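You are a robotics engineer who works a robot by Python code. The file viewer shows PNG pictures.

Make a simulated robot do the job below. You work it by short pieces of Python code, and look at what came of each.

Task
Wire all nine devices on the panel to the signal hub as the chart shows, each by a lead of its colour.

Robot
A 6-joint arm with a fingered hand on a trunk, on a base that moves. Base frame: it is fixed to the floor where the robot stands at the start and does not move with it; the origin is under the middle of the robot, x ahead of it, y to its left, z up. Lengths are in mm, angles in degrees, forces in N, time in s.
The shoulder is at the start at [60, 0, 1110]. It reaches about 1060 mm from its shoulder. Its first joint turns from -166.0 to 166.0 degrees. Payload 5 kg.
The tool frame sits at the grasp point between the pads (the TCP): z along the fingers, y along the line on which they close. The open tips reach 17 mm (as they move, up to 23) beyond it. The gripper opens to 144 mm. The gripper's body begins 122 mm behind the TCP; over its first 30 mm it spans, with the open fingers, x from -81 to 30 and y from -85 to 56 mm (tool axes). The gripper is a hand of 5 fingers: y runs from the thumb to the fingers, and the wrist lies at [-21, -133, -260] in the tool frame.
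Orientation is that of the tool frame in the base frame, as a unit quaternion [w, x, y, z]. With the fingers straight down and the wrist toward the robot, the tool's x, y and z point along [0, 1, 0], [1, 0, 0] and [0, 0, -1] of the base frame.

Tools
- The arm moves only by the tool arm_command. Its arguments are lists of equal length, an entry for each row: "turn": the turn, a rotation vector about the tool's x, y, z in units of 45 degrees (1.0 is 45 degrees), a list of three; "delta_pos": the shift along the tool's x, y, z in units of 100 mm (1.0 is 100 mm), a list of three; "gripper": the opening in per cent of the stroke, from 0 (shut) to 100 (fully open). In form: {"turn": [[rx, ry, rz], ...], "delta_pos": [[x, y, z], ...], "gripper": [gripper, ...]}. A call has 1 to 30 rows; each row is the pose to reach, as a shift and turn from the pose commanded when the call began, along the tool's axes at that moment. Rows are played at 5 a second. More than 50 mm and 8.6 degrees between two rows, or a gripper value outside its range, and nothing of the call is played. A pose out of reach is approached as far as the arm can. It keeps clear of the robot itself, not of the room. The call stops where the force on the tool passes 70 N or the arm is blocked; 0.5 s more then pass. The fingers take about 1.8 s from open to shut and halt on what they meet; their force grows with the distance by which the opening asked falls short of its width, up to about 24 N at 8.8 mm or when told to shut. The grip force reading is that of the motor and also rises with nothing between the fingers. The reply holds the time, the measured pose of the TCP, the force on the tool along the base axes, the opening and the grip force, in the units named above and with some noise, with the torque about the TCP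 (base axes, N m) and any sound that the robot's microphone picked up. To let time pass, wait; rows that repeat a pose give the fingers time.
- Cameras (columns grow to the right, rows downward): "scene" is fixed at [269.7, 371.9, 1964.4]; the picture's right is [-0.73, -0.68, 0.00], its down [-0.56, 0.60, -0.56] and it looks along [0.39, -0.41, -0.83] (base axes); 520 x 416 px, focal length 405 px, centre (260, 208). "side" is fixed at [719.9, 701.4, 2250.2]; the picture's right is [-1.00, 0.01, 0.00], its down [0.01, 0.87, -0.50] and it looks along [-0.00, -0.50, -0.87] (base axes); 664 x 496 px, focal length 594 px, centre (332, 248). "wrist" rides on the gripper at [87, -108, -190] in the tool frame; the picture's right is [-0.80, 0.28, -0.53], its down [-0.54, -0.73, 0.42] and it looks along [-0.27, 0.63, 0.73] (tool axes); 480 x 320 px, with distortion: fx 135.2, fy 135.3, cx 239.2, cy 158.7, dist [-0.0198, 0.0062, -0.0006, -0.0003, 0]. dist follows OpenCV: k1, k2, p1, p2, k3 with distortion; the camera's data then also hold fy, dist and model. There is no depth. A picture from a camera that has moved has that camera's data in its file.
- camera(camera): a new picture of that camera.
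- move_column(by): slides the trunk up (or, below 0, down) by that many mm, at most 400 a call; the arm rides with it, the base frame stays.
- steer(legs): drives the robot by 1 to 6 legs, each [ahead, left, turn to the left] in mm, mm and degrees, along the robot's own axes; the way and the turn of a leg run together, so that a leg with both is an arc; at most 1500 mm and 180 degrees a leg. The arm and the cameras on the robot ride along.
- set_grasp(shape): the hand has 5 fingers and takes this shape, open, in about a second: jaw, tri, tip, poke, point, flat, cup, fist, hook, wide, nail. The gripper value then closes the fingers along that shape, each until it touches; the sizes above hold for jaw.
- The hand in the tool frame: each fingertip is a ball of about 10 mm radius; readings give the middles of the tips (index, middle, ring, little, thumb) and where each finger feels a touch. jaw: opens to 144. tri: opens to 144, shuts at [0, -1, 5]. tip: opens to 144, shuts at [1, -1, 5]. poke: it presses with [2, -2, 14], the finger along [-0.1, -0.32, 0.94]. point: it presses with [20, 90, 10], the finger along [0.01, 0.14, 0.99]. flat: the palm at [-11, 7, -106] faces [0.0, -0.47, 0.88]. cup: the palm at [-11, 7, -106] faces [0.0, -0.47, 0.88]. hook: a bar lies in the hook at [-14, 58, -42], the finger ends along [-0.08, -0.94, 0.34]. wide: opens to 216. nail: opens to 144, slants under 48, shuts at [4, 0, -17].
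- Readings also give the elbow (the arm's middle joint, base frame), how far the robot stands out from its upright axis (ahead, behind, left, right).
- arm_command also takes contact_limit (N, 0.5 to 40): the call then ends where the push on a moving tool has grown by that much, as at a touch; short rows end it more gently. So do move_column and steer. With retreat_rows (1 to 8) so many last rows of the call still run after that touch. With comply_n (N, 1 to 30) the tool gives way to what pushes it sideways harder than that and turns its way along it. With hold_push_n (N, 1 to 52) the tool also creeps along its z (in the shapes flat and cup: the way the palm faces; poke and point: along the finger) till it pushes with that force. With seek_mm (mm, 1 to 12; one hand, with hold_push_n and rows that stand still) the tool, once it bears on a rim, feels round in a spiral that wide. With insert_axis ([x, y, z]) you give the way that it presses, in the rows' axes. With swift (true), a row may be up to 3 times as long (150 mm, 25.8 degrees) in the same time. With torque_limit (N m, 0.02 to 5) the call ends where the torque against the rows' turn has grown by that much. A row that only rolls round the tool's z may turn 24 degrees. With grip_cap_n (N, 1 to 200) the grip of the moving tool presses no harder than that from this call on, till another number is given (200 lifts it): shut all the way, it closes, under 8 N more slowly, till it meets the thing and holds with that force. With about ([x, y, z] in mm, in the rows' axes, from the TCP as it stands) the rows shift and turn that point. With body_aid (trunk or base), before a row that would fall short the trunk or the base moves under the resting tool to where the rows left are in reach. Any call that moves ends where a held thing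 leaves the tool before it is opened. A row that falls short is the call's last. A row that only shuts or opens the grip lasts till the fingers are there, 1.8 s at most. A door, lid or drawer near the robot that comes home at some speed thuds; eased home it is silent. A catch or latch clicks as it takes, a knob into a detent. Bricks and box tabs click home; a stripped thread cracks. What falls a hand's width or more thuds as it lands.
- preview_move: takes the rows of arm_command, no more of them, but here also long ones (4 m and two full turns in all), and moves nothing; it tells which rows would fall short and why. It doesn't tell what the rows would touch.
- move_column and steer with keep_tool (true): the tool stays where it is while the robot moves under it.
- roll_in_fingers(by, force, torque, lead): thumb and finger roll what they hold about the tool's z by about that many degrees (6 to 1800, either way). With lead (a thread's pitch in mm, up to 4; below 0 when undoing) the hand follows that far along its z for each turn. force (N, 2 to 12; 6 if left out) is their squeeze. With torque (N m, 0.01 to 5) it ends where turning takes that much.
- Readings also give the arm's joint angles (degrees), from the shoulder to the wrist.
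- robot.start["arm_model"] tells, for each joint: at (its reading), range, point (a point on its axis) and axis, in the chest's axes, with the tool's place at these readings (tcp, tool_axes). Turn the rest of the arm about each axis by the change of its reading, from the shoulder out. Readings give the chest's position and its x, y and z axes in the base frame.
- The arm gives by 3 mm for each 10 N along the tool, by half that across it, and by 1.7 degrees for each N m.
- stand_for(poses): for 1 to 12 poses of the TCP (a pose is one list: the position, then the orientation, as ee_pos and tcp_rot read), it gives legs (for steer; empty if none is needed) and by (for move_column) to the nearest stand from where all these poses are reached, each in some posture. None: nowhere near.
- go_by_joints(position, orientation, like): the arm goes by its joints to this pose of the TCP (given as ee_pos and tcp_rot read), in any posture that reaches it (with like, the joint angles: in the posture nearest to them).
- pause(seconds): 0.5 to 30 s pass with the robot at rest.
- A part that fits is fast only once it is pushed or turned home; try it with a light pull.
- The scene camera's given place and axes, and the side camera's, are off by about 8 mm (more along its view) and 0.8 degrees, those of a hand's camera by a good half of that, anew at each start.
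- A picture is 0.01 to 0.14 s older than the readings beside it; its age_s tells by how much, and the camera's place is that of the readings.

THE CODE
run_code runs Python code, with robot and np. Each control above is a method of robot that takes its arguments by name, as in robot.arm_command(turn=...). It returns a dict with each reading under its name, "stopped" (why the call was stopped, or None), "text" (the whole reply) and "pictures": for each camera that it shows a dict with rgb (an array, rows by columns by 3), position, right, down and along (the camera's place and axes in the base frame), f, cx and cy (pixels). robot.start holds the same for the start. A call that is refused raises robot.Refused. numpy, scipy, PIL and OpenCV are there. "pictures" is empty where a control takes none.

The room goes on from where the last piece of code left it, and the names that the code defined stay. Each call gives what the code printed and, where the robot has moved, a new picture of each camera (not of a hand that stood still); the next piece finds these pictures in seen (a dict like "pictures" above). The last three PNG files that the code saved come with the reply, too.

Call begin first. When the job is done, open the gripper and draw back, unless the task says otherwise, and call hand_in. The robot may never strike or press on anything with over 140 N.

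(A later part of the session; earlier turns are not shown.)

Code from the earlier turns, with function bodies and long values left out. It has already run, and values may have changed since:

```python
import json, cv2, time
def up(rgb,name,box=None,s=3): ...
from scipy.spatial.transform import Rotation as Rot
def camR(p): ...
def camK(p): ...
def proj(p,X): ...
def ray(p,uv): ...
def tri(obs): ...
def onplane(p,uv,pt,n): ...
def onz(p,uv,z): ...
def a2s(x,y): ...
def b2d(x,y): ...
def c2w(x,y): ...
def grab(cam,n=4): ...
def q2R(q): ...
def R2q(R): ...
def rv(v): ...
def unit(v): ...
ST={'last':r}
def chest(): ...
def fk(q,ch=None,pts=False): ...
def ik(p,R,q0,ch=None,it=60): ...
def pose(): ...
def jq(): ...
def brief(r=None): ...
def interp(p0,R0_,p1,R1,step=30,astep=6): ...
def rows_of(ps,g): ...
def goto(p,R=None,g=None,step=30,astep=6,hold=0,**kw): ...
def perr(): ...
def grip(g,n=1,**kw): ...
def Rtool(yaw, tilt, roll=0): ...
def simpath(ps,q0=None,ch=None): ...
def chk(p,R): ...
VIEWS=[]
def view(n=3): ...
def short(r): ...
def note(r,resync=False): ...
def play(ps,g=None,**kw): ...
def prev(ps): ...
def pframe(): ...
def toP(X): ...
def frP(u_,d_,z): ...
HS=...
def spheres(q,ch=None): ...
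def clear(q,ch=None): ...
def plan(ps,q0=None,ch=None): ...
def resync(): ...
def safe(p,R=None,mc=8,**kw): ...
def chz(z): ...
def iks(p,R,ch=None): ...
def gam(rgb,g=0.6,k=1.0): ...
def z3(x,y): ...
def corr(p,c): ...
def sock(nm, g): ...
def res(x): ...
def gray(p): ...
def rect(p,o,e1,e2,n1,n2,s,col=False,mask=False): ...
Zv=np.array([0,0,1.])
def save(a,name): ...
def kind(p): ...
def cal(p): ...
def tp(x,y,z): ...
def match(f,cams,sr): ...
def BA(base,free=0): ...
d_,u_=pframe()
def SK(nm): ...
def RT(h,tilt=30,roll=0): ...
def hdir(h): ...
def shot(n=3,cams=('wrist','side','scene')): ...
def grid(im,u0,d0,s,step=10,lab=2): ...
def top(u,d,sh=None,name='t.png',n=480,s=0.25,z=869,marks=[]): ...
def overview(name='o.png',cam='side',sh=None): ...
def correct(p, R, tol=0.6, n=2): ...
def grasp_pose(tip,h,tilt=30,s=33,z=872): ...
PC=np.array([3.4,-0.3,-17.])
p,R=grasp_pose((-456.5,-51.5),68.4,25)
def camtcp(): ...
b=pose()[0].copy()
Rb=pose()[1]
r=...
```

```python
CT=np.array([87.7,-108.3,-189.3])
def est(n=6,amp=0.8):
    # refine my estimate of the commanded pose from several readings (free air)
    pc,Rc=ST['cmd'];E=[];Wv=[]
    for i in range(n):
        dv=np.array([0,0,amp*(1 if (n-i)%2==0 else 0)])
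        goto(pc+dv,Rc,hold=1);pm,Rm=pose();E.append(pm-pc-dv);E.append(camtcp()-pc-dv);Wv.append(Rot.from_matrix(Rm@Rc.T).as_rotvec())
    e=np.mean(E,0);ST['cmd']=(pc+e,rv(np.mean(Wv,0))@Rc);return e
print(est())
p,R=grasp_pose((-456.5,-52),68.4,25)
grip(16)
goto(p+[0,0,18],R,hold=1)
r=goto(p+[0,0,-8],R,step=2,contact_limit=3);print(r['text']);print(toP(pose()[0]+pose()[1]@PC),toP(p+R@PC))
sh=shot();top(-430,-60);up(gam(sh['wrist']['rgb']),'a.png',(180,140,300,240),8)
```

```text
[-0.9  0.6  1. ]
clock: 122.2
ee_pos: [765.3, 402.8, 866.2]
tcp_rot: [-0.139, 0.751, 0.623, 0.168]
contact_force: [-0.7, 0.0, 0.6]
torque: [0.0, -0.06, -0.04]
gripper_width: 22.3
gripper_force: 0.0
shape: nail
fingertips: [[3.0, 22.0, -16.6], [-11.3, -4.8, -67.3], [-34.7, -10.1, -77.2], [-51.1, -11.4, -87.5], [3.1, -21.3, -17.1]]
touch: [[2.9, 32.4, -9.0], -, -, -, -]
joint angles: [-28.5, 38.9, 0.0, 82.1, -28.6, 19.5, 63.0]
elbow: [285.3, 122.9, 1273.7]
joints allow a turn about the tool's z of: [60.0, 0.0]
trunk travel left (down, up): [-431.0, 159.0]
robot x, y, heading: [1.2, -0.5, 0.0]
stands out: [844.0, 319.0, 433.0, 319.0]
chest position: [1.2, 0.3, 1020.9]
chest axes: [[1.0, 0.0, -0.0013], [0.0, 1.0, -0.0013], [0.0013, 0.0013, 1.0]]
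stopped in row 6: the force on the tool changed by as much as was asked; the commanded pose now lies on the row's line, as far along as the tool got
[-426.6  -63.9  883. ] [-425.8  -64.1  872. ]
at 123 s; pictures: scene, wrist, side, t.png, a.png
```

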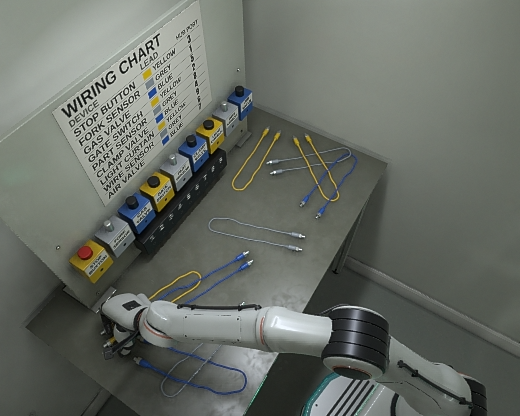

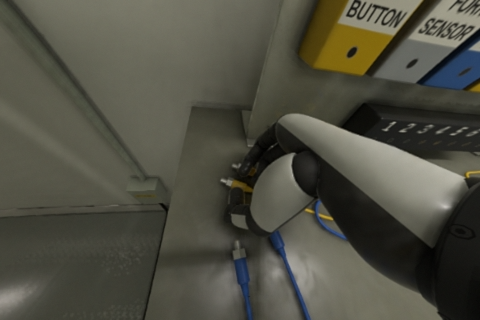

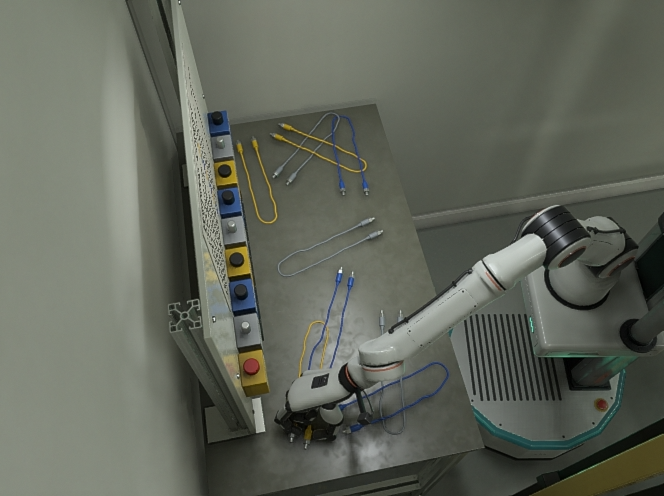

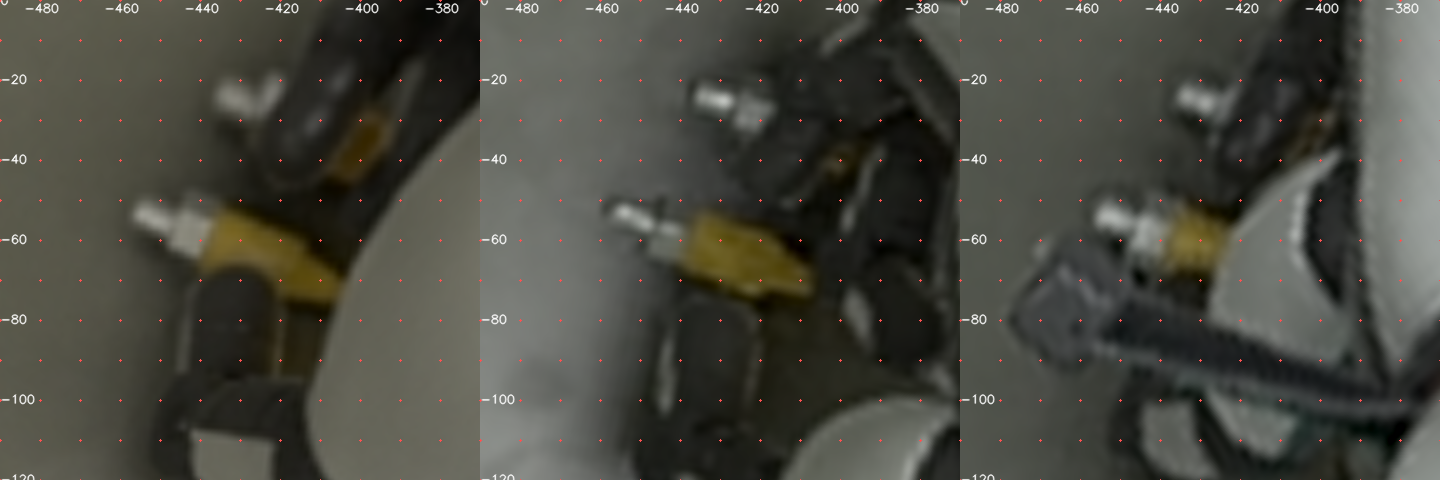

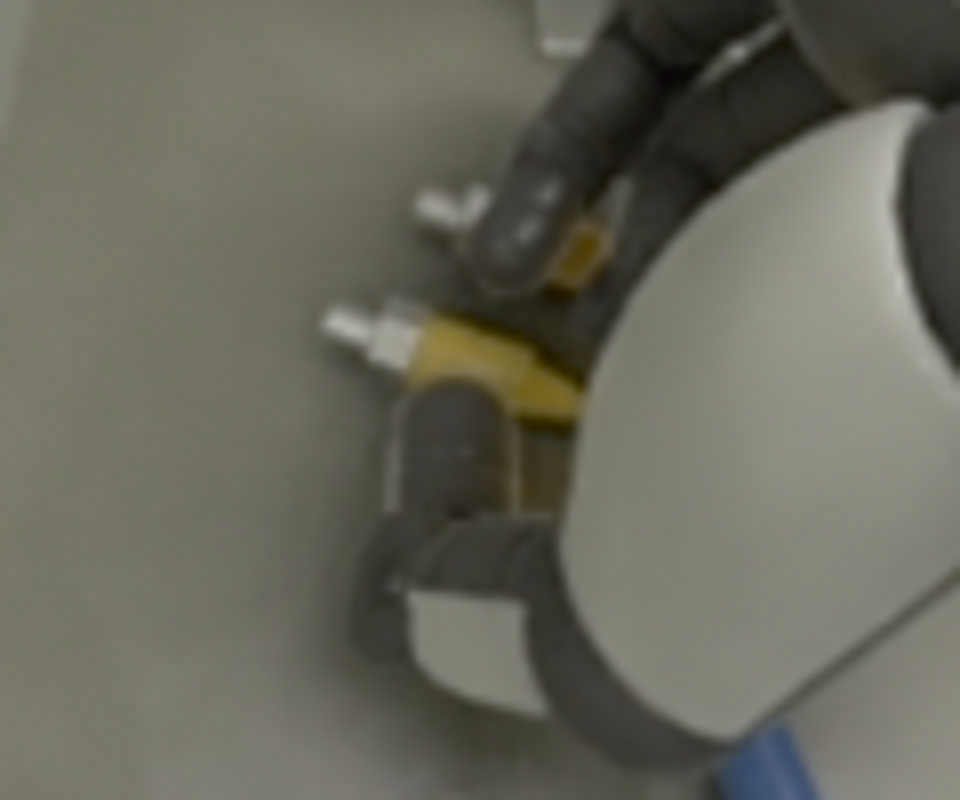

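```python
yv=R[:,1]
def pz(): pm,Rm=pose(); return toP(pm+Rm@PC)
goto(p+[0,0,13],R);goto(p+[0,0,13]-6*yv,R,hold=1)
r=goto(p+[0,0,-6]-6*yv,R,step=2,contact_limit=3);print(r['stopped'],r.get('touch'),pz(),r['contact_force'])
z=ST['cmd'][0][2]-p[2]
r=goto(p+[0,0,z]+2*yv,R,step=2,contact_limit=4);print(r['stopped'],r.get('touch'),pz(),r['contact_force'])
r=goto(p+[0,0,z],R,step=2)
r=goto(p+[0,0,-6],R,step=2,contact_limit=3);print(r['stopped'],r.get('touch'),pz(),r['contact_force'])
sh=shot();top(-430,-60);up(gam(sh['wrist']['rgb']),'a.png',(180,140,300,240),8)
```

```text
stopped in row 5: the force on the tool changed by as much as was asked; the commanded pose now lies on the row's line, as far along as the tool got [[-0.8, 39.5, -13.2], None, None, None, None] [-428.5  -70.1  879.6] [0.2, 0.6, 2.0]
None [[-1.2, 35.9, -10.8], None, None, None, None] [-423.2  -62.8  882.1] [-1.0, -0.2, 4.3]
stopped in row 3: the force on the tool changed by as much as was asked; the commanded pose now lies on the row's line, as far along as the tool got [[-1.4, 36.9, -10.9], None, None, None, None] [-424.2  -62.1  881.2] [-0.9, -0.2, 1.7]
at 129 s; pictures: scene, wrist, side, t.png, a.png
```

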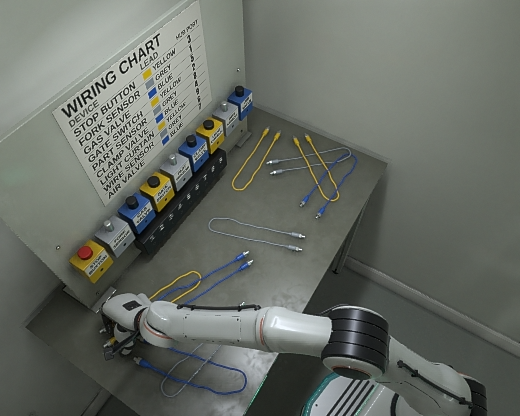

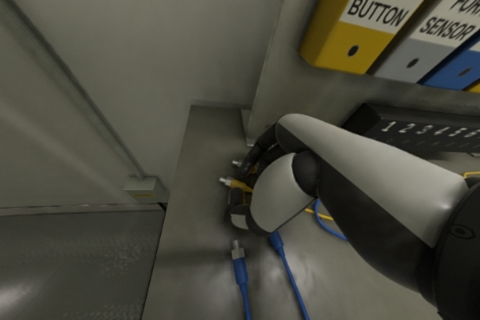

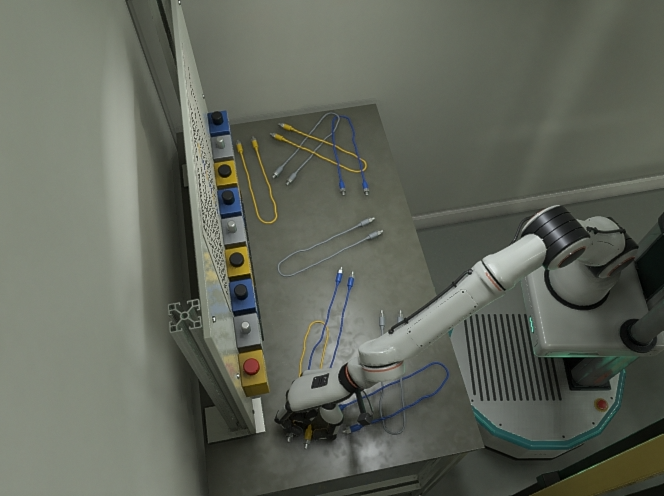

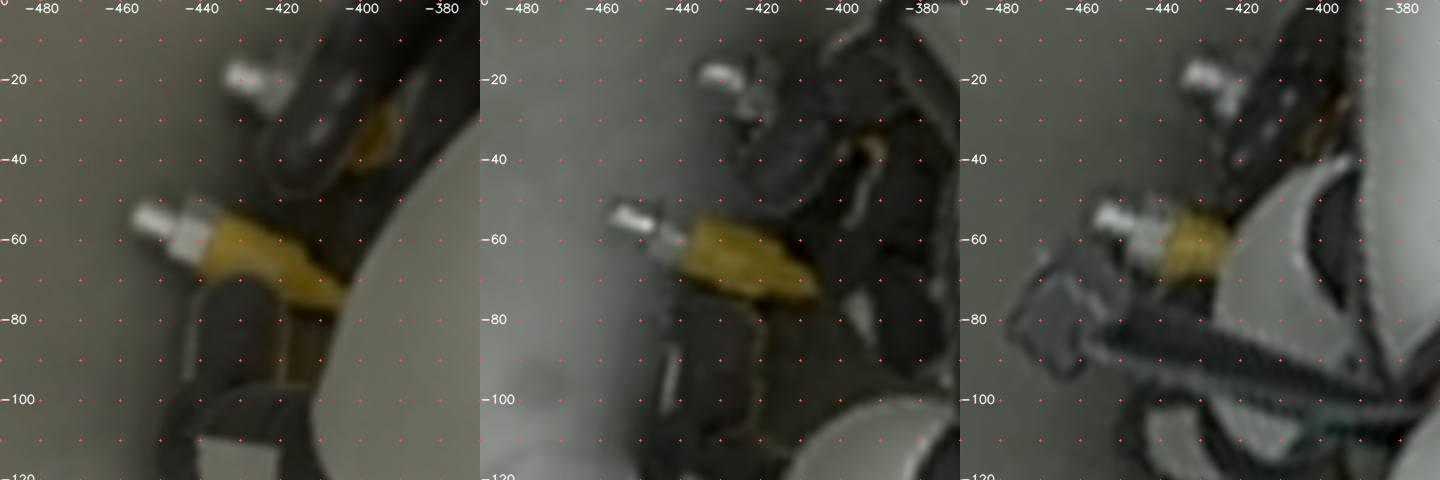

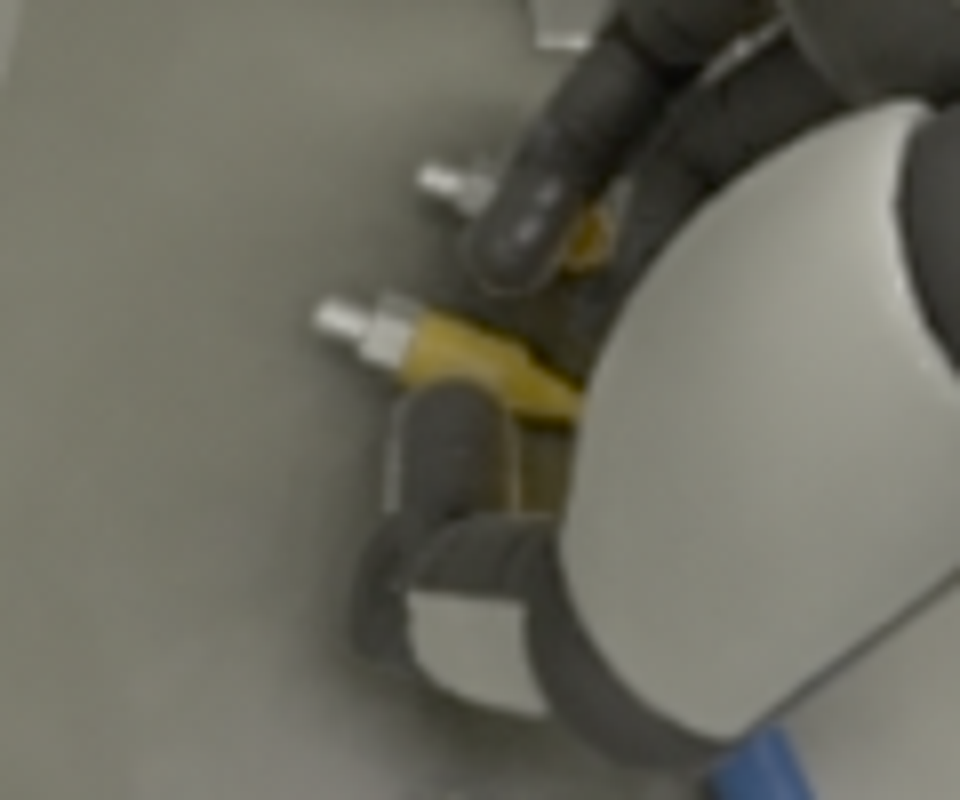

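```python
PCS={'tip':np.array([0.5,-0.7,5.1]),'nail':np.array([3.4,-0.3,-17.])}
def shape(s,g):
    global PC
    if ST['last']['shape']!=s:
        note(robot.set_grasp(shape=s)); ST['grip']=100
    PC=PCS[s]; grip(g)
def up_(dz,**kw): return goto(ST['cmd'][0]+[0,0,dz],**kw)
up_(60,step=10)
shape('tip',15)
p,R=grasp_pose((-456.5,-53),68.4,25)
safe(p+[0,0,25],R,hold=1);print(est(4));goto(p+[0,0,18],R)
r=goto(p+[0,0,2.5],R,step=2,contact_limit=3);print(r['stopped'],r.get('touch'),pz(),r['contact_force'])
if not r['stopped']:
    r=play([ST['cmd']]*8,None) 
    r=robot.arm_command(**rows_of([ST['cmd']]*8,np.linspace(19,47,8)));note(r);ST['grip']=47;print(r['gripper_width'],r.get('touch'),r['contact_force'])
sh=shot();top(-430,-50)
up_(50,step=10);shape('nail',18)
```

```text
[-1.5  0.3 -0.8]
None None [-427.1  -64.8  875.1] [0.3, -0.4, 0.3]
65.8 None [0.6, 0.1, -0.3]
at 151 s; pictures: scene, wrist, side, t.png
```

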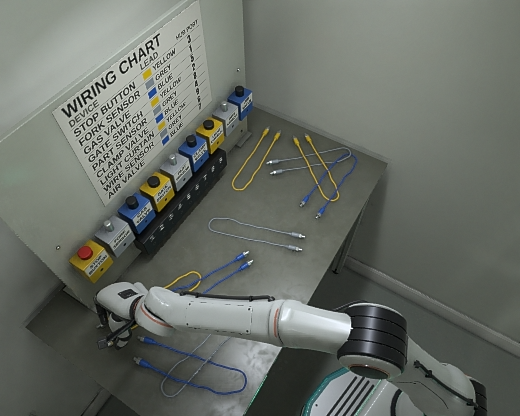

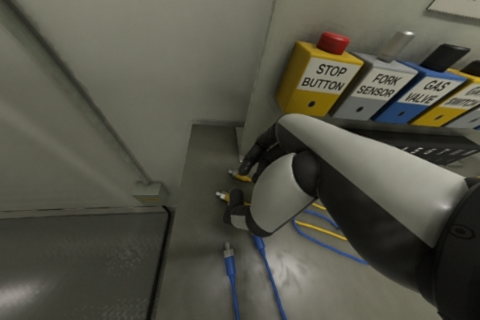

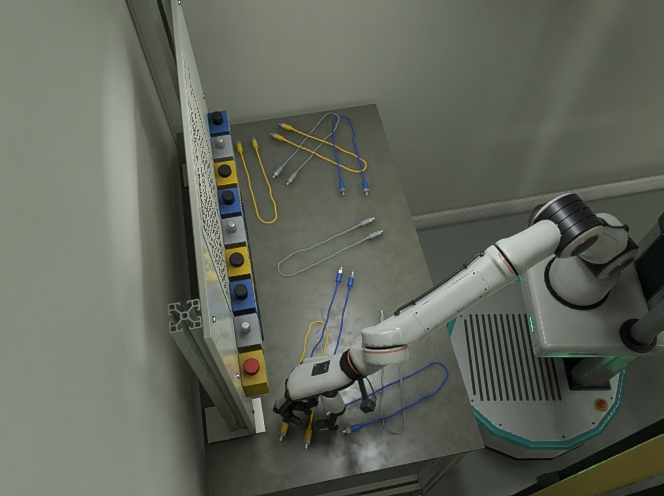

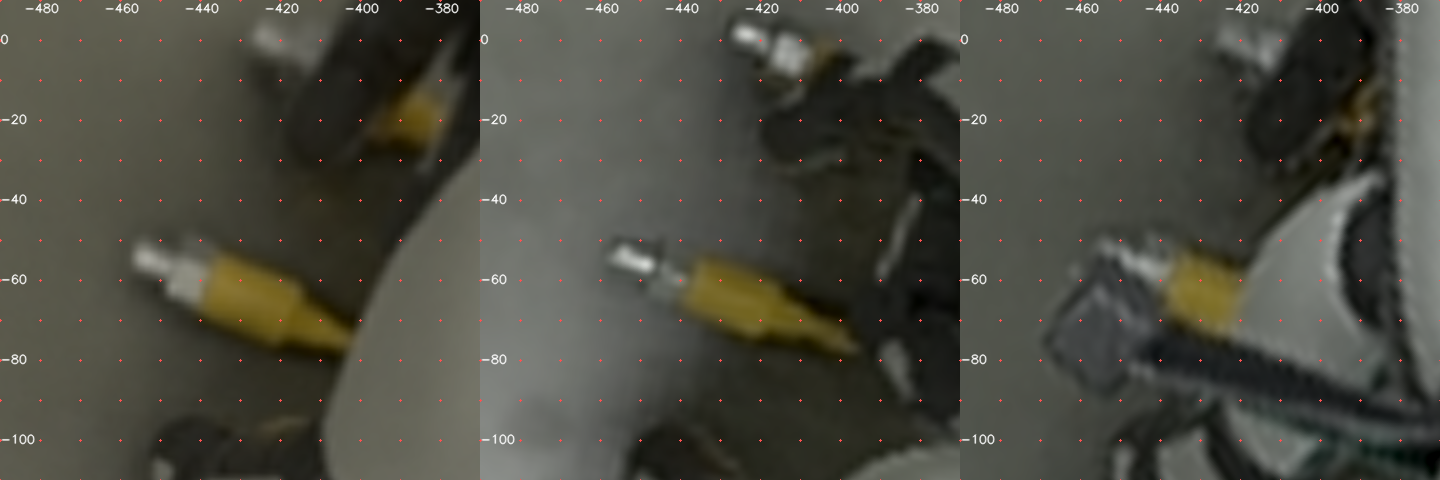

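```python
p,R=grasp_pose((-456.5,-53),68.4,25)
safe(p+[0,0,22],R,hold=1);print(est(4));goto(p+[0,0,18],R)
r=goto(p+[0,0,-8],R,step=2,contact_limit=3);print(r['stopped'],r.get('touch'),pz(),r['contact_force'])
def wz(name,sh=None): up(gam((sh or ST['shot'])['wrist']['rgb']),name,(195,155,275,225),10)
sh=shot();wz('a.png')
if pz()[2]<876:
    ax=(R.T@[0,0,-1]).tolist()
    r=grip(0,3,grip_cap_n=5,hold_push_n=3,insert_axis=ax);print(r['text']);ST['cmd']=pose();print(pz())
    sh=shot();wz('b.png');top(-430,-60)
```

```text
[ 0.8 -0.1 -0.5]
stopped in row 12: the force on the tool changed by as much as was asked; the commanded pose now lies on the row's line, as far along as the tool got [None, None, None, None, [-2.8, -19.4, -6.2]] [-426.   -65.1  871.7] [0.8, 0.5, 2.0]
clock: 159.7
ee_pos: [763.0, 401.3, 855.1]
tcp_rot: [-0.137, 0.751, 0.624, 0.166]
contact_force: [-0.2, 0.0, 1.9]
mean force: [-0.34, -0.06, 2.45]
torque: [0.0, 0.0, -0.03]
gripper_width: 9.1
gripper_force: 5.6
shape: nail
fingertips: [[5.3, 12.6, -16.2], [-11.5, -4.8, -78.7], [-35.4, -10.1, -88.8], [-51.0, -9.4, -97.0], [3.5, -17.9, -19.7]]
touch: [[3.7, 4.7, -13.8], -, -, -, [1.8, -11.5, -13.5]]
joint angles: [-28.6, 39.6, 0.0, 82.8, -30.9, 18.3, 65.7]
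elbow: [283.9, 122.0, 1272.0]
joints allow a turn about the tool's z of: [70.0, 0.0]
trunk travel left (down, up): [-431.0, 159.0]
robot x, y, heading: [1.2, -0.5, 0.0]
stands out: [835.0, 319.0, 434.0, 319.0]
chest position: [1.1, 0.3, 1020.9]
chest axes: [[1.0, 0.0, -0.0013], [0.0, 1.0, -0.0013], [0.0013, 0.0013, 1.0]]
[-425.7  -66.4  872. ]
at 160 s; pictures: scene, wrist, side, a.png, b.png, t.png
```

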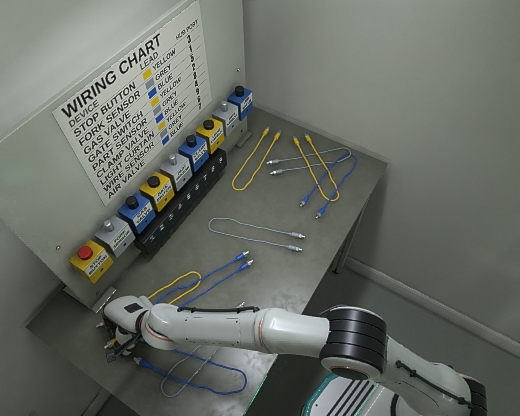

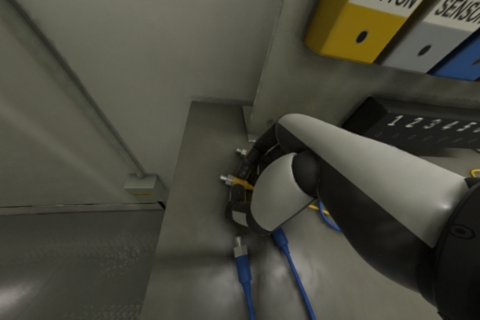

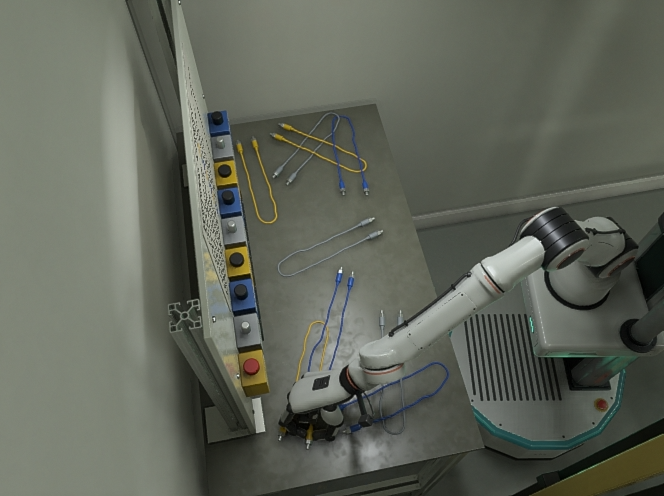

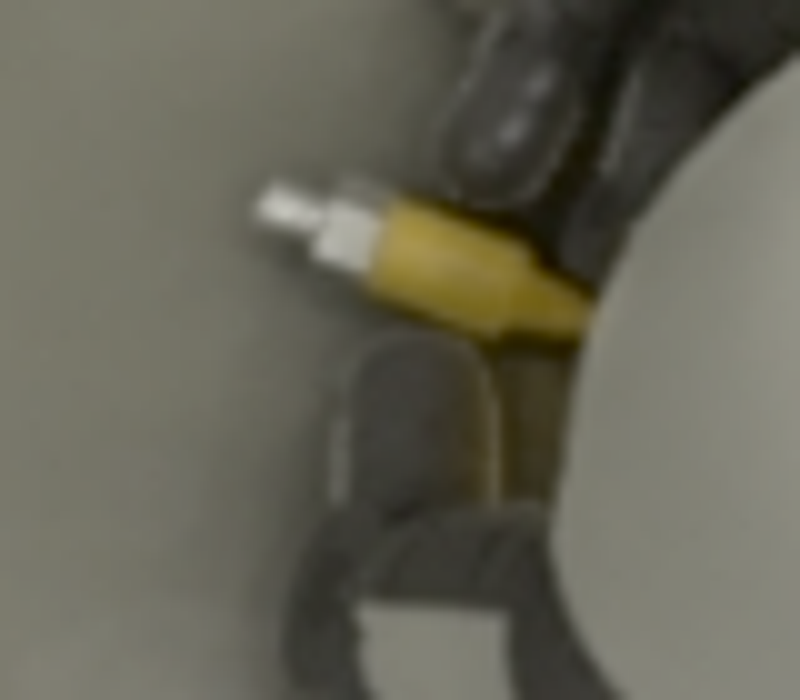

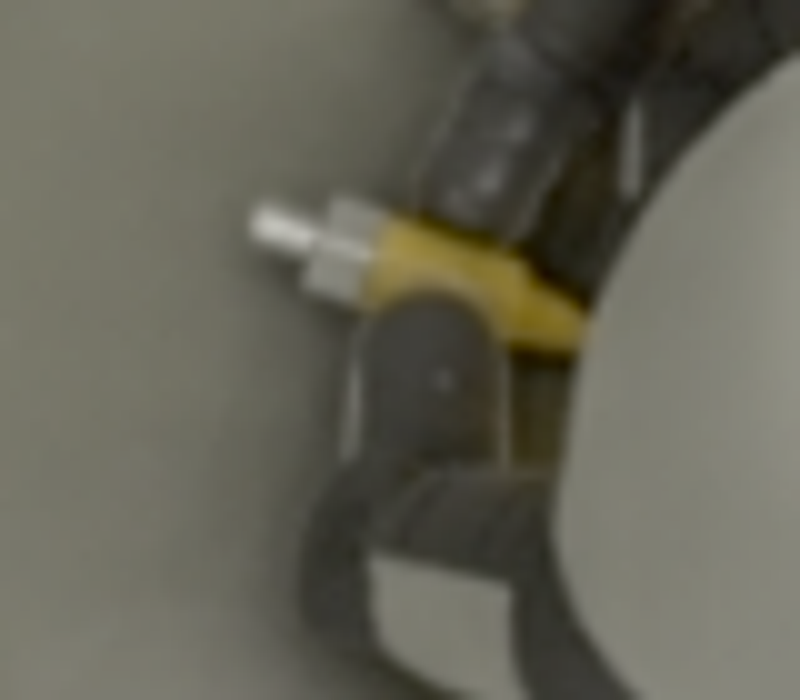

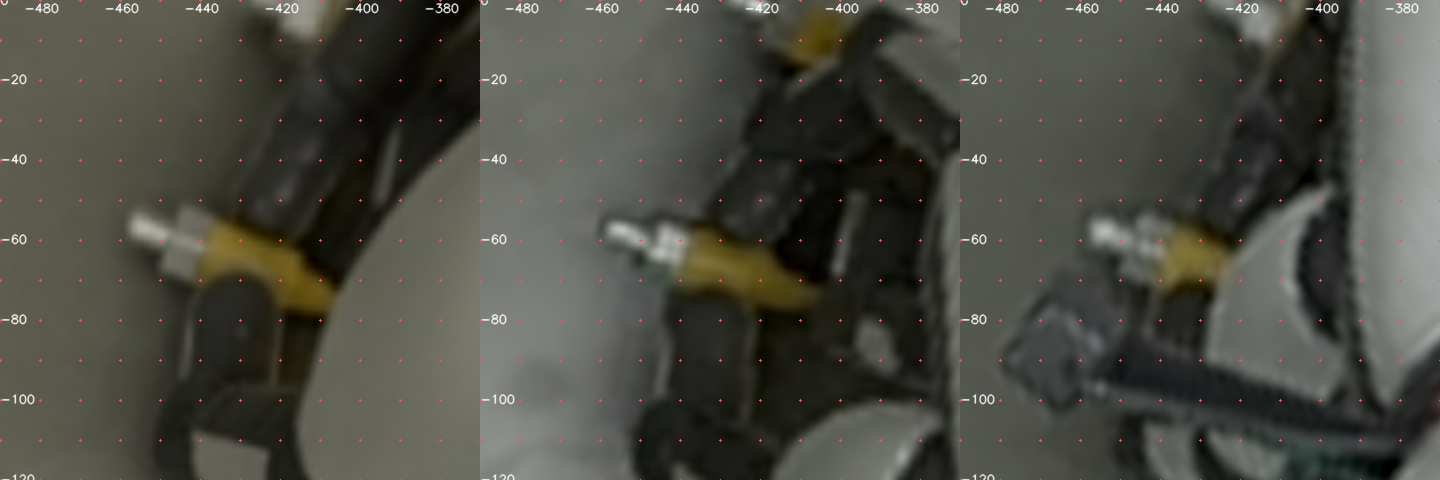

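```python
def tinfo(r=None):
    r=r or ST['last'];t=r.get('touch') or [None]*5
    print('w',r['gripper_width'],'gf',r['gripper_force'],'tips',r['fingertips'][0],r['fingertips'][4],'touch',t[0],t[4],[i for i in (1,2,3) if t[i]],'F',r.get('mean force',r['contact_force']),r['stopped'] or '')
r=up_(12,step=4,hold=2);tinfo();L=[]
def wcrop(sh=None,s=6): return cv2.resize(gam((sh or ST['shot'])['wrist']['rgb'])[155:215,200:265].astype(np.float32),None,fx=s,fy=s,interpolation=cv2.INTER_CUBIC)
sh=shot();L.append(wcrop())
for cap in [8,12]:
    r=grip(0,5,grip_cap_n=cap);tinfo();sh=shot();L.append(wcrop())
    if r['stopped']:break
save(np.hstack(L),'a.png');top(-430,-60,z=881)
```

```text
w 8.7 gf 2.7 tips [4.3, 12.4, -16.4] [2.2, -18.1, -18.0] touch [2.7, 4.6, -13.3] [1.4, -9.5, -14.9] [] F [0.27, -0.13, 0.12] 
w 8.4 gf 3.4 tips [4.3, 12.4, -16.4] [2.2, -18.1, -18.0] touch [3.1, 4.9, -13.7] [1.7, -8.5, -15.2] [] F [-0.05, -0.03, -0.1] 
w 8.4 gf 5.4 tips [5.9, 12.8, -16.2] [3.5, -16.3, -18.0] touch [3.7, 5.8, -14.4] [2.3, -6.9, -14.6] [] F [0.03, -0.19, -0.03]
at 165 s; pictures: scene, wrist, side, a.png, t.png
```

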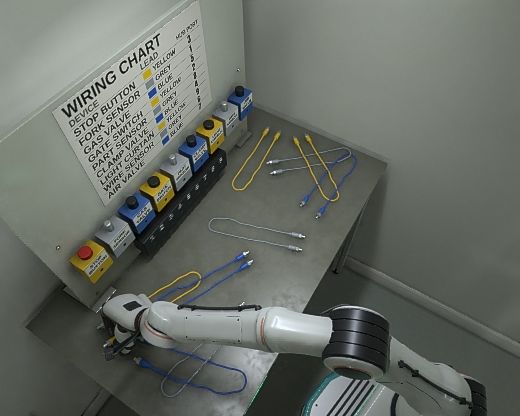

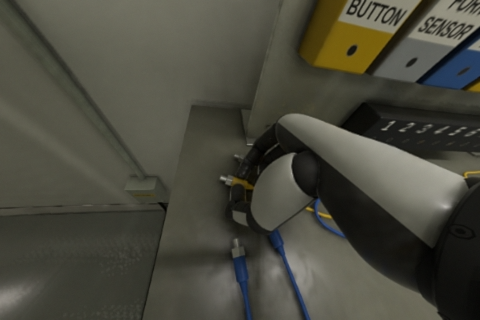

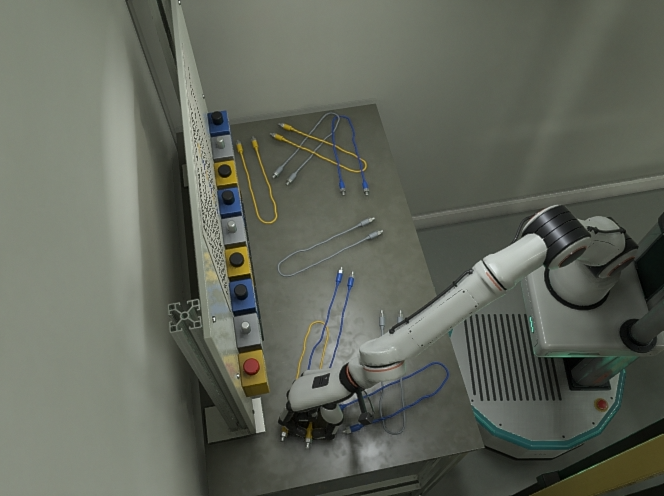

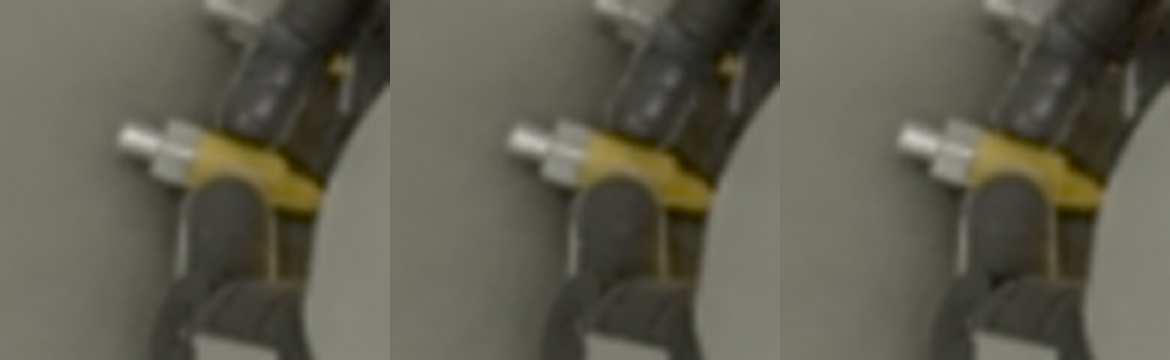

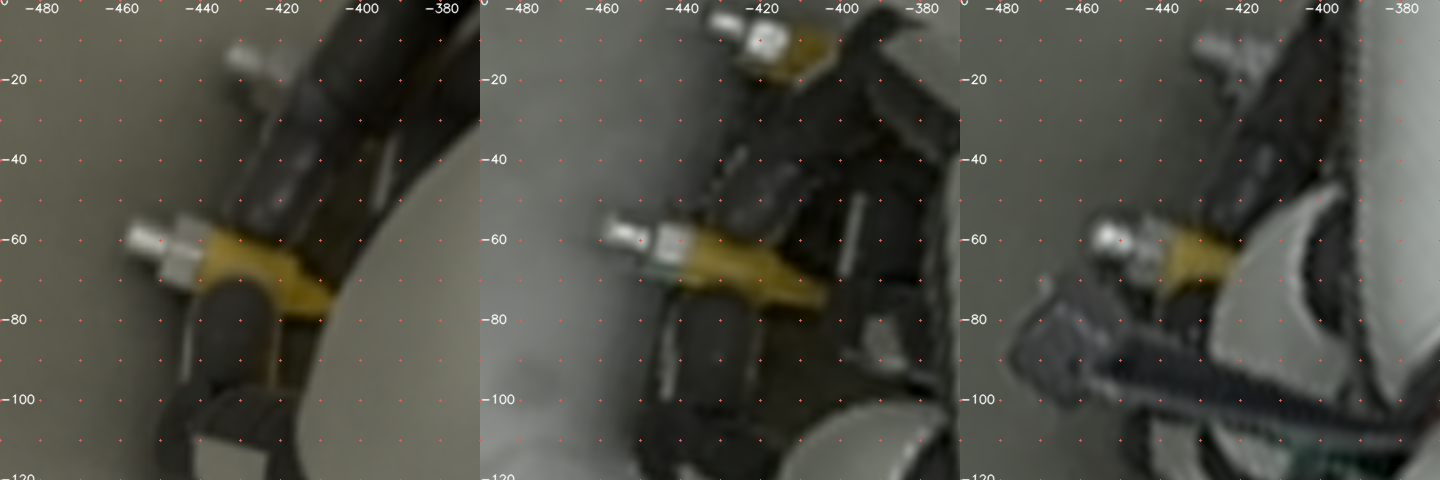

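```python
up_(-5,step=3);L=[]
for cap in [16,20,30]:
    r=grip(0,6,grip_cap_n=cap);tinfo();sh=shot();L.append(wcrop())
    if r['stopped']:break
r=note(robot.pause(seconds=3));tinfo();sh=shot();L.append(wcrop())
save(np.hstack(L),'a.png');top(-430,-60,z=876)
```

```text
w 6.0 gf 7.2 tips [4.6, 12.1, -13.9] [4.9, -17.8, -17.9] touch [3.4, 4.8, -13.3] [2.4, -8.7, -15.4] [] F [-0.14, -0.32, -0.28] 
w 5.9 gf 9.2 tips [4.6, 12.1, -13.9] [4.9, -17.8, -17.9] touch [3.6, 4.8, -14.4] [3.0, -7.7, -14.9] [] F [0.15, 0.01, -0.26] 
w 5.7 gf 10.5 tips [4.6, 12.1, -13.9] [3.3, -16.4, -17.7] touch [4.0, 4.9, -14.2] [3.1, -8.0, -15.0] [] F [-0.08, -0.22, -0.13] 
w 5.7 gf 11.5 tips [4.6, 12.1, -13.9] [3.3, -16.4, -17.7] touch [3.8, 3.8, -13.7] [2.7, -8.2, -15.0] [] F [-0.1, 0.03, -0.07]
at 175 s; pictures: scene, wrist, side, a.png, t.png
```

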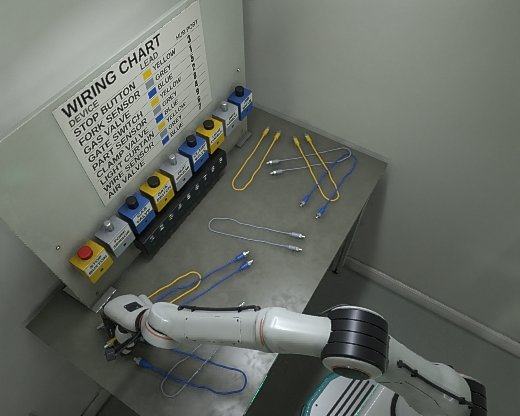

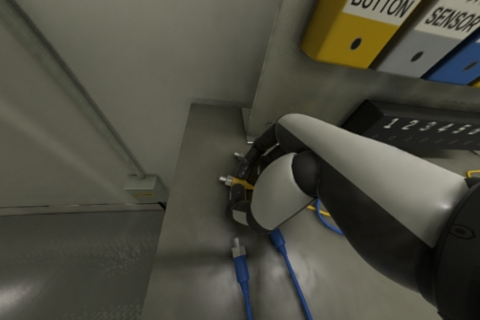

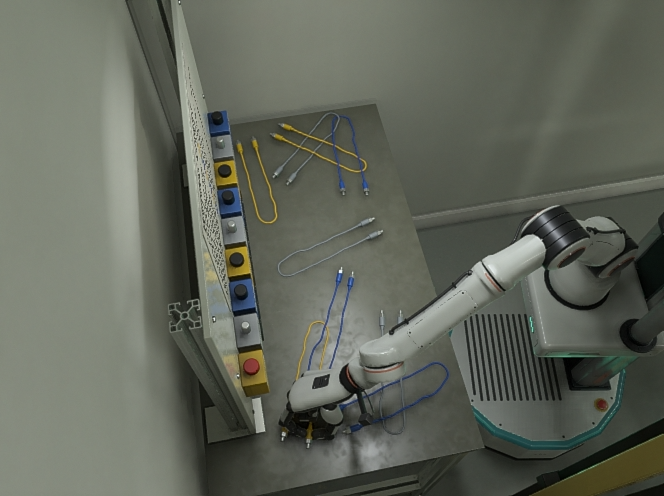

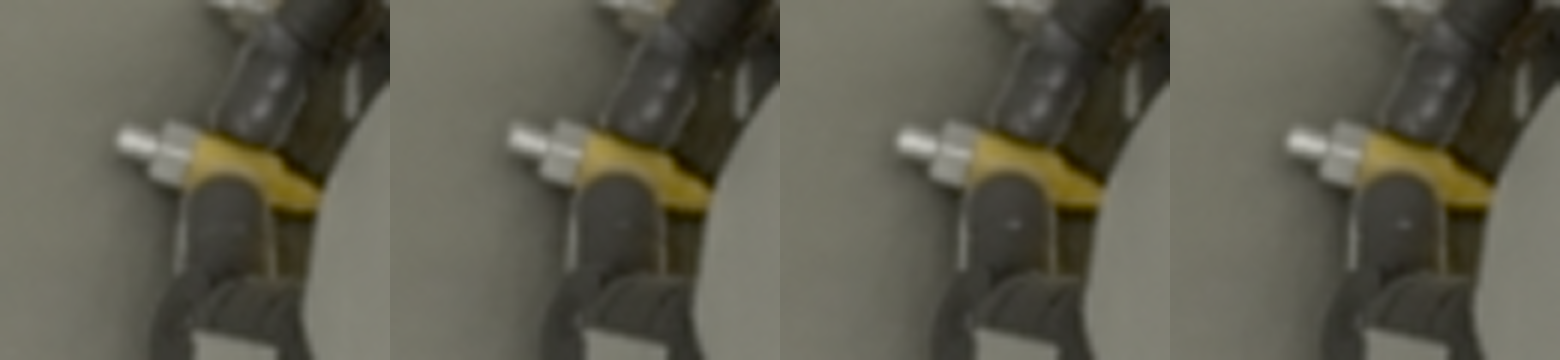

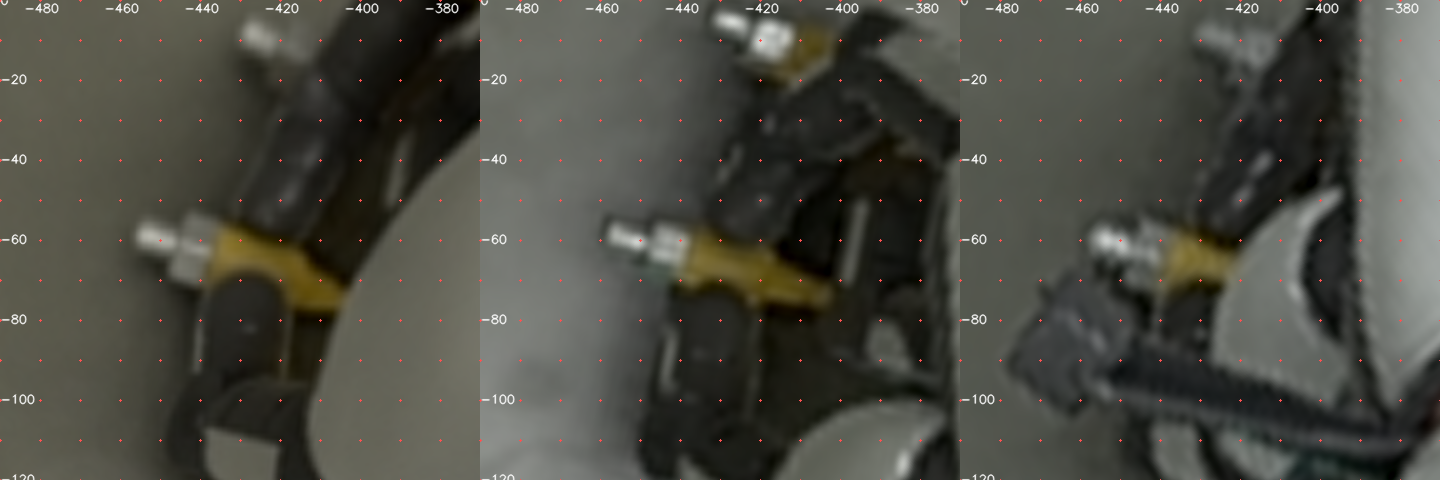

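```python
def gpose(u,d,z,h,tilt=25,roll=0):
    R=RT(h,tilt,roll); return frP(u,d,z)-R@PC,R
up_(40,step=8);tinfo()
safe(*gpose(-380,-120,960,45),step=20);tinfo()
safe(*gpose(-200,-130,960,10,25,-10),step=20);tinfo()
sh=shot();overview();L=[wcrop()]
safe(*gpose(-20,-120,960,0,25,-20),step=20);tinfo();brief()
sh=shot();overview('o2.png');L.append(wcrop());save(np.hstack(L),'a.png')
```

```text
w 5.2 gf 10.7 tips [4.6, 12.1, -13.9] [5.2, -17.2, -18.3] touch [4.0, 4.8, -12.3] [4.3, -8.4, -15.0] [] F [0.4, -0.3, -0.1] 
w 5.2 gf 10.9 tips [5.6, 11.1, -16.2] [4.3, -15.7, -18.2] touch [4.0, 5.2, -13.7] [3.3, -8.5, -13.9] [] F [1.3, 0.0, -0.4] 
w 5.6 gf 11.4 tips [4.7, 11.0, -14.6] [4.3, -15.7, -18.2] touch [4.0, 5.2, -13.7] [3.1, -8.5, -15.0] [] F [0.8, 0.0, -0.2] 
w 5.4 gf 11.2 tips [4.7, 11.0, -14.6] [4.3, -15.7, -18.2] touch [4.8, 5.0, -13.7] [3.8, -7.9, -14.4] [] F [-0.5, 0.2, 0.0] 
t 183.2 p [788.8, -18.2, 941.9] F [-0.5, 0.2, 0.0] w 5.4 gf 11.2 q [-15.6, 31.8, 0.0, 91.3, -93.4, 71.9, 121.5]  {'touch': [[4.8, 5.0, -13.7], None, None, None, [3.8, -7.9, -14.4]], "joints allow a turn about the tool's z of": [130.0, -80.0]}
at 184 s; pictures: scene, wrist, side, o.png, o2.png, a.png
```

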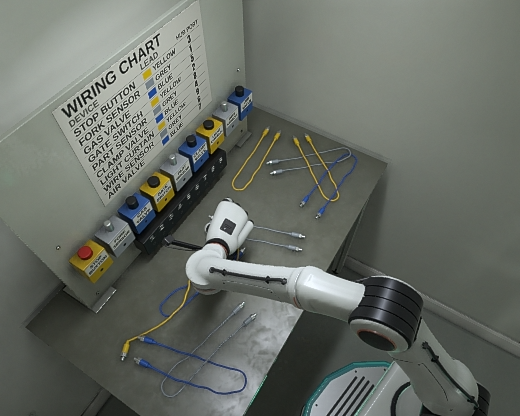

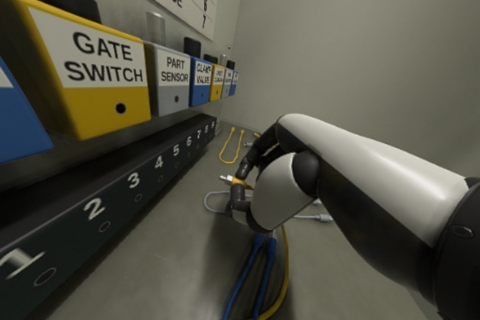

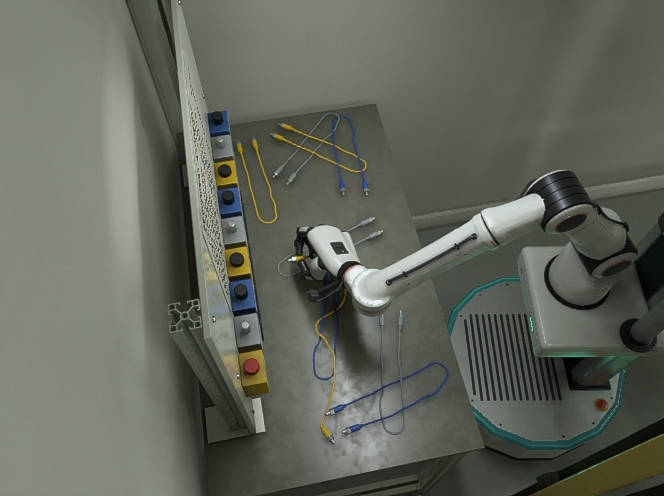

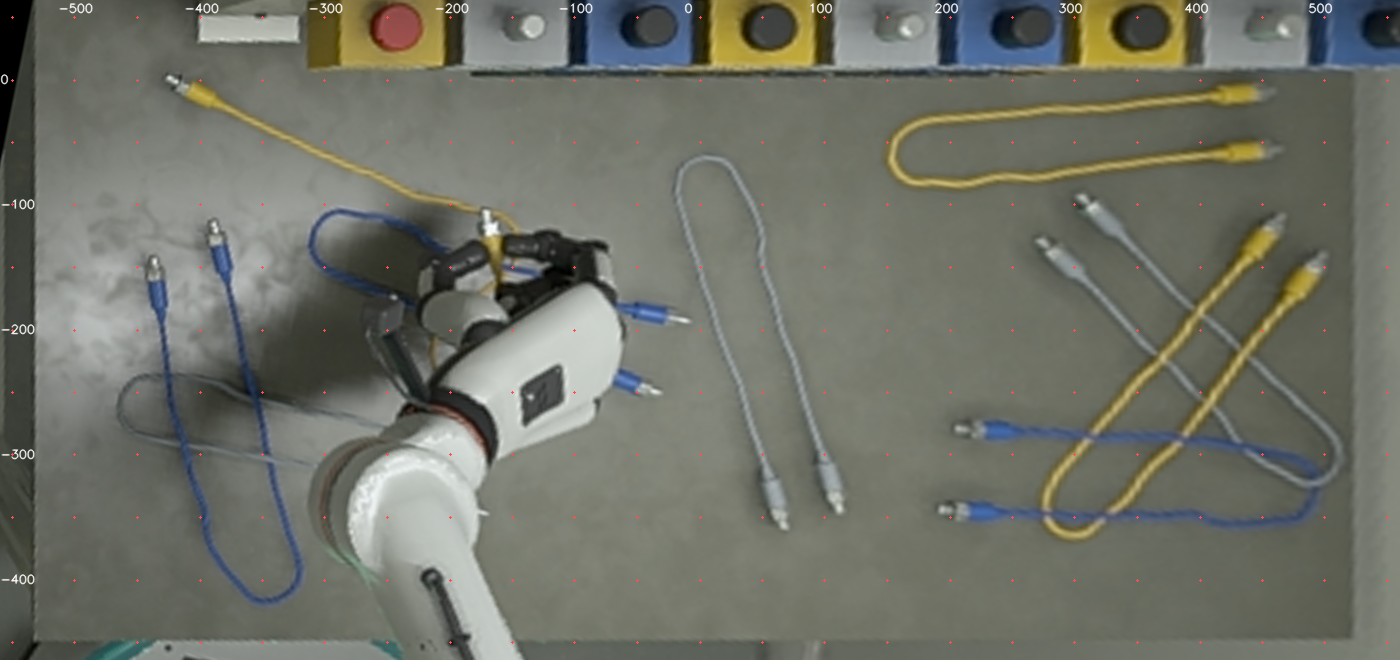

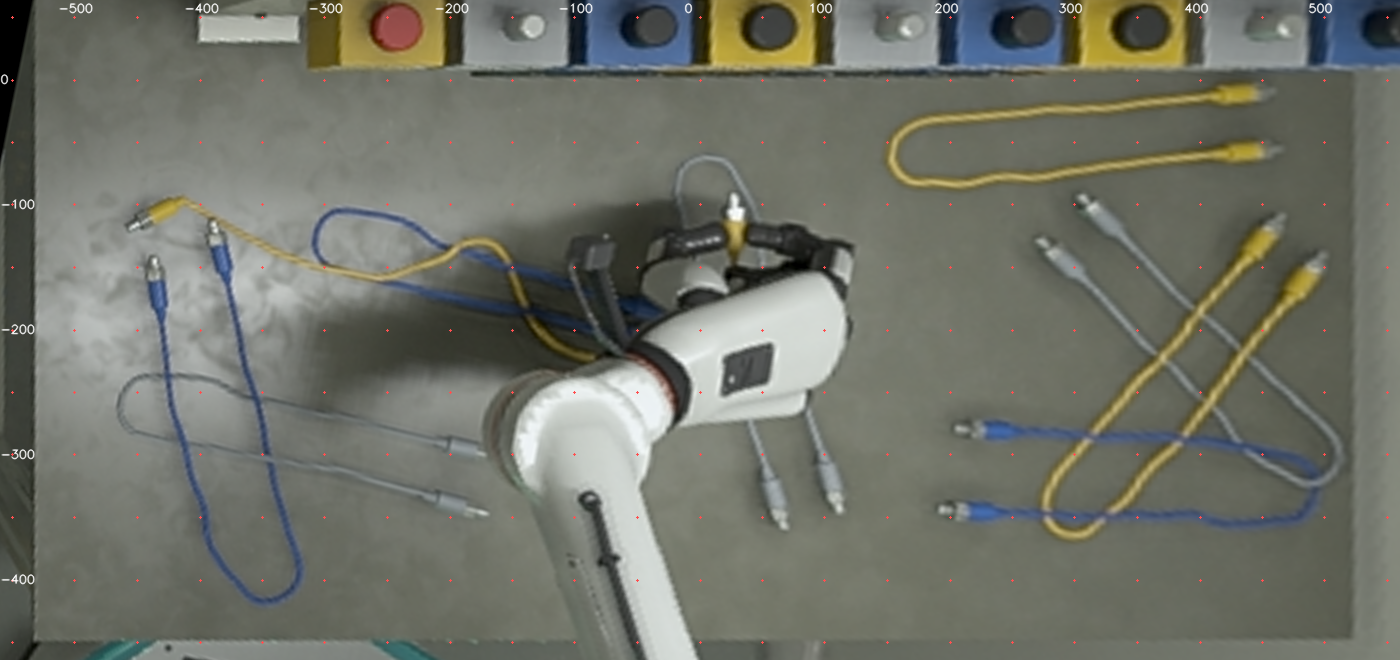

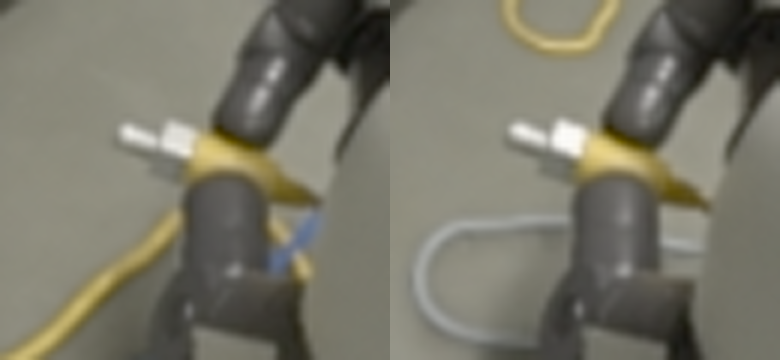

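```python
def axv(tilt,yaw): # plug axis in tool frame; yaw>0 toward the thumb
    a,b=np.radians([tilt,yaw]); return np.array([np.cos(a)*np.cos(b),-np.sin(b),np.sin(a)*np.cos(b)])
PL={'a':axv(25,5)};PL['tip']=np.array([4.2,-1.6,-14.2])+32*PL['a']
def ipose(nm,back,roll,dh=0,dz=0):
    # tool pose that puts the plug tip 'back' mm before the socket, axis along the panel normal
    a=PL['a'];y=unit(np.array([0,1.,0])-a*a[1]);Mt=np.array([a,y,np.cross(a,y)]).T
    Mw=rv(d_*np.radians(roll))@np.array([d_,u_,np.cross(d_,u_)]).T
    R=Mw@Mt.T;return SK(nm)-d_*back+u_*dh+Zv*dz-R@PL['tip'],R
def toolpose_from_cam(w):
    # tool pose consistent with this wrist picture
    R=camR(w).T@CRT; return w['position']-R@CPT,R
CRT=Rot.from_matrix([camR(cal(w))@w['pose'][1] for w in VIEWS[:15]]).mean().as_matrix()
CPT=np.mean([w['pose'][1].T@(cal(w)['position']-w['pose'][0]) for w in VIEWS[:15]],0);print(CPT)
def wristcam_at(w,p,R):
    q=dict(w);q['position']=p+R@CPT;q['right'],q['down'],q['along']=CRT@R.T;return q
def plugview(sh=None,name='p.png',cams=('wrist','side','scene'),ret=False):
    sh=sh or ST['shot'];p,R=sh['cmd'];tip=p+R@PL['tip'];a=R@PL['a'];L=[];s=0.125;sh['E']={}
    for c in cams:
        cm=wristcam_at(sh[c],p,R) if c=='wrist' else sh[c]
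        v=unit(tip-cm['position']);t=unit(np.cross(v,a));sh['E'][c]=(R.T@t,R.T@unit(v),)
        im=rect(cm,tip-a*20,-a,-t,641,281,s,True).clip(0,255)
        lo,hi=np.percentile(im,1),np.percentile(im,99.7);im=gam(np.clip((im-lo*.7)/(hi-lo*.7),0,1)*255,.75).astype(np.uint8).copy()
        X=lambda q:int(round(320+(q-20)/s));Y=lambda q:int(round(140-q/s))
        for (s0,s1,rr) in [(0,10,4),(10,20,8),(20,43,7.5)]:
            for q in np.arange(s0,s1+.1,1.):
                for sg in (1,-1): im[Y(sg*rr),X(q)]=(255,0,0);im[Y(sg*rr),X(q)+1]=(255,0,0)
            for q in np.arange(-rr,rr+.1,1.): im[Y(q),X(s0)]=(255,0,0)
        for q in range(-20,60,2): im[140,X(q)]=(0,255,0)
        cv2.putText(im,c+' %.0f'%np.degrees(np.arctan2(-(R.T@t)@np.cross(PL['a'],[0,1,0]),(R.T@t)[1])),(2,12),0,.45,(255,255,0),1)
        L.append(im)
    if ret: return np.vstack(L)
    save(np.vstack(L),name)
def shot(n=3,cams=('wrist','side','scene')):
    note(robot.pause(seconds=0.5)); out={}
    for c in cams: out[c]=cal(grab(c,n))
    out['pose']=pose(); out['cmd']=ST['cmd']; out['r']=ST['last']; ST['shot']=out; return out
safe(*ipose('h9',60,-35),step=20);safe(*ipose('h9',25,-35),step=10,hold=1);print(est());goto(*ipose('h9',25,-35),hold=1);tinfo();brief()
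sh=shot(4);plugview();up(gam(sh['wrist']['rgb']),'a.png',(140,100,320,240),6)
```

```text
[  81.9 -106.1 -183.5]
[-2.2 -0.8 -1.9]
w 4.5 gf 11.2 tips [5.2, 10.8, -15.2] [2.8, -15.6, -18.3] touch [5.0, 3.6, -12.0] [1.9, -8.1, -9.7] [] F [0.2, 0.2, -0.2] 
t 191.3 p [887.5, -193.5, 919.4] F [0.2, 0.2, -0.2] w 4.5 gf 11.2 q [-2.4, 50.9, 0.0, 71.8, -111.9, 72.3, 124.0]  {'touch': [[5.0, 3.6, -12.0], None, None, None, [1.9, -8.1, -9.7]], "joints allow a turn about the tool's z of": [50.0, -70.0]}
at 192 s; pictures: scene, wrist, side, p.png, a.png
```

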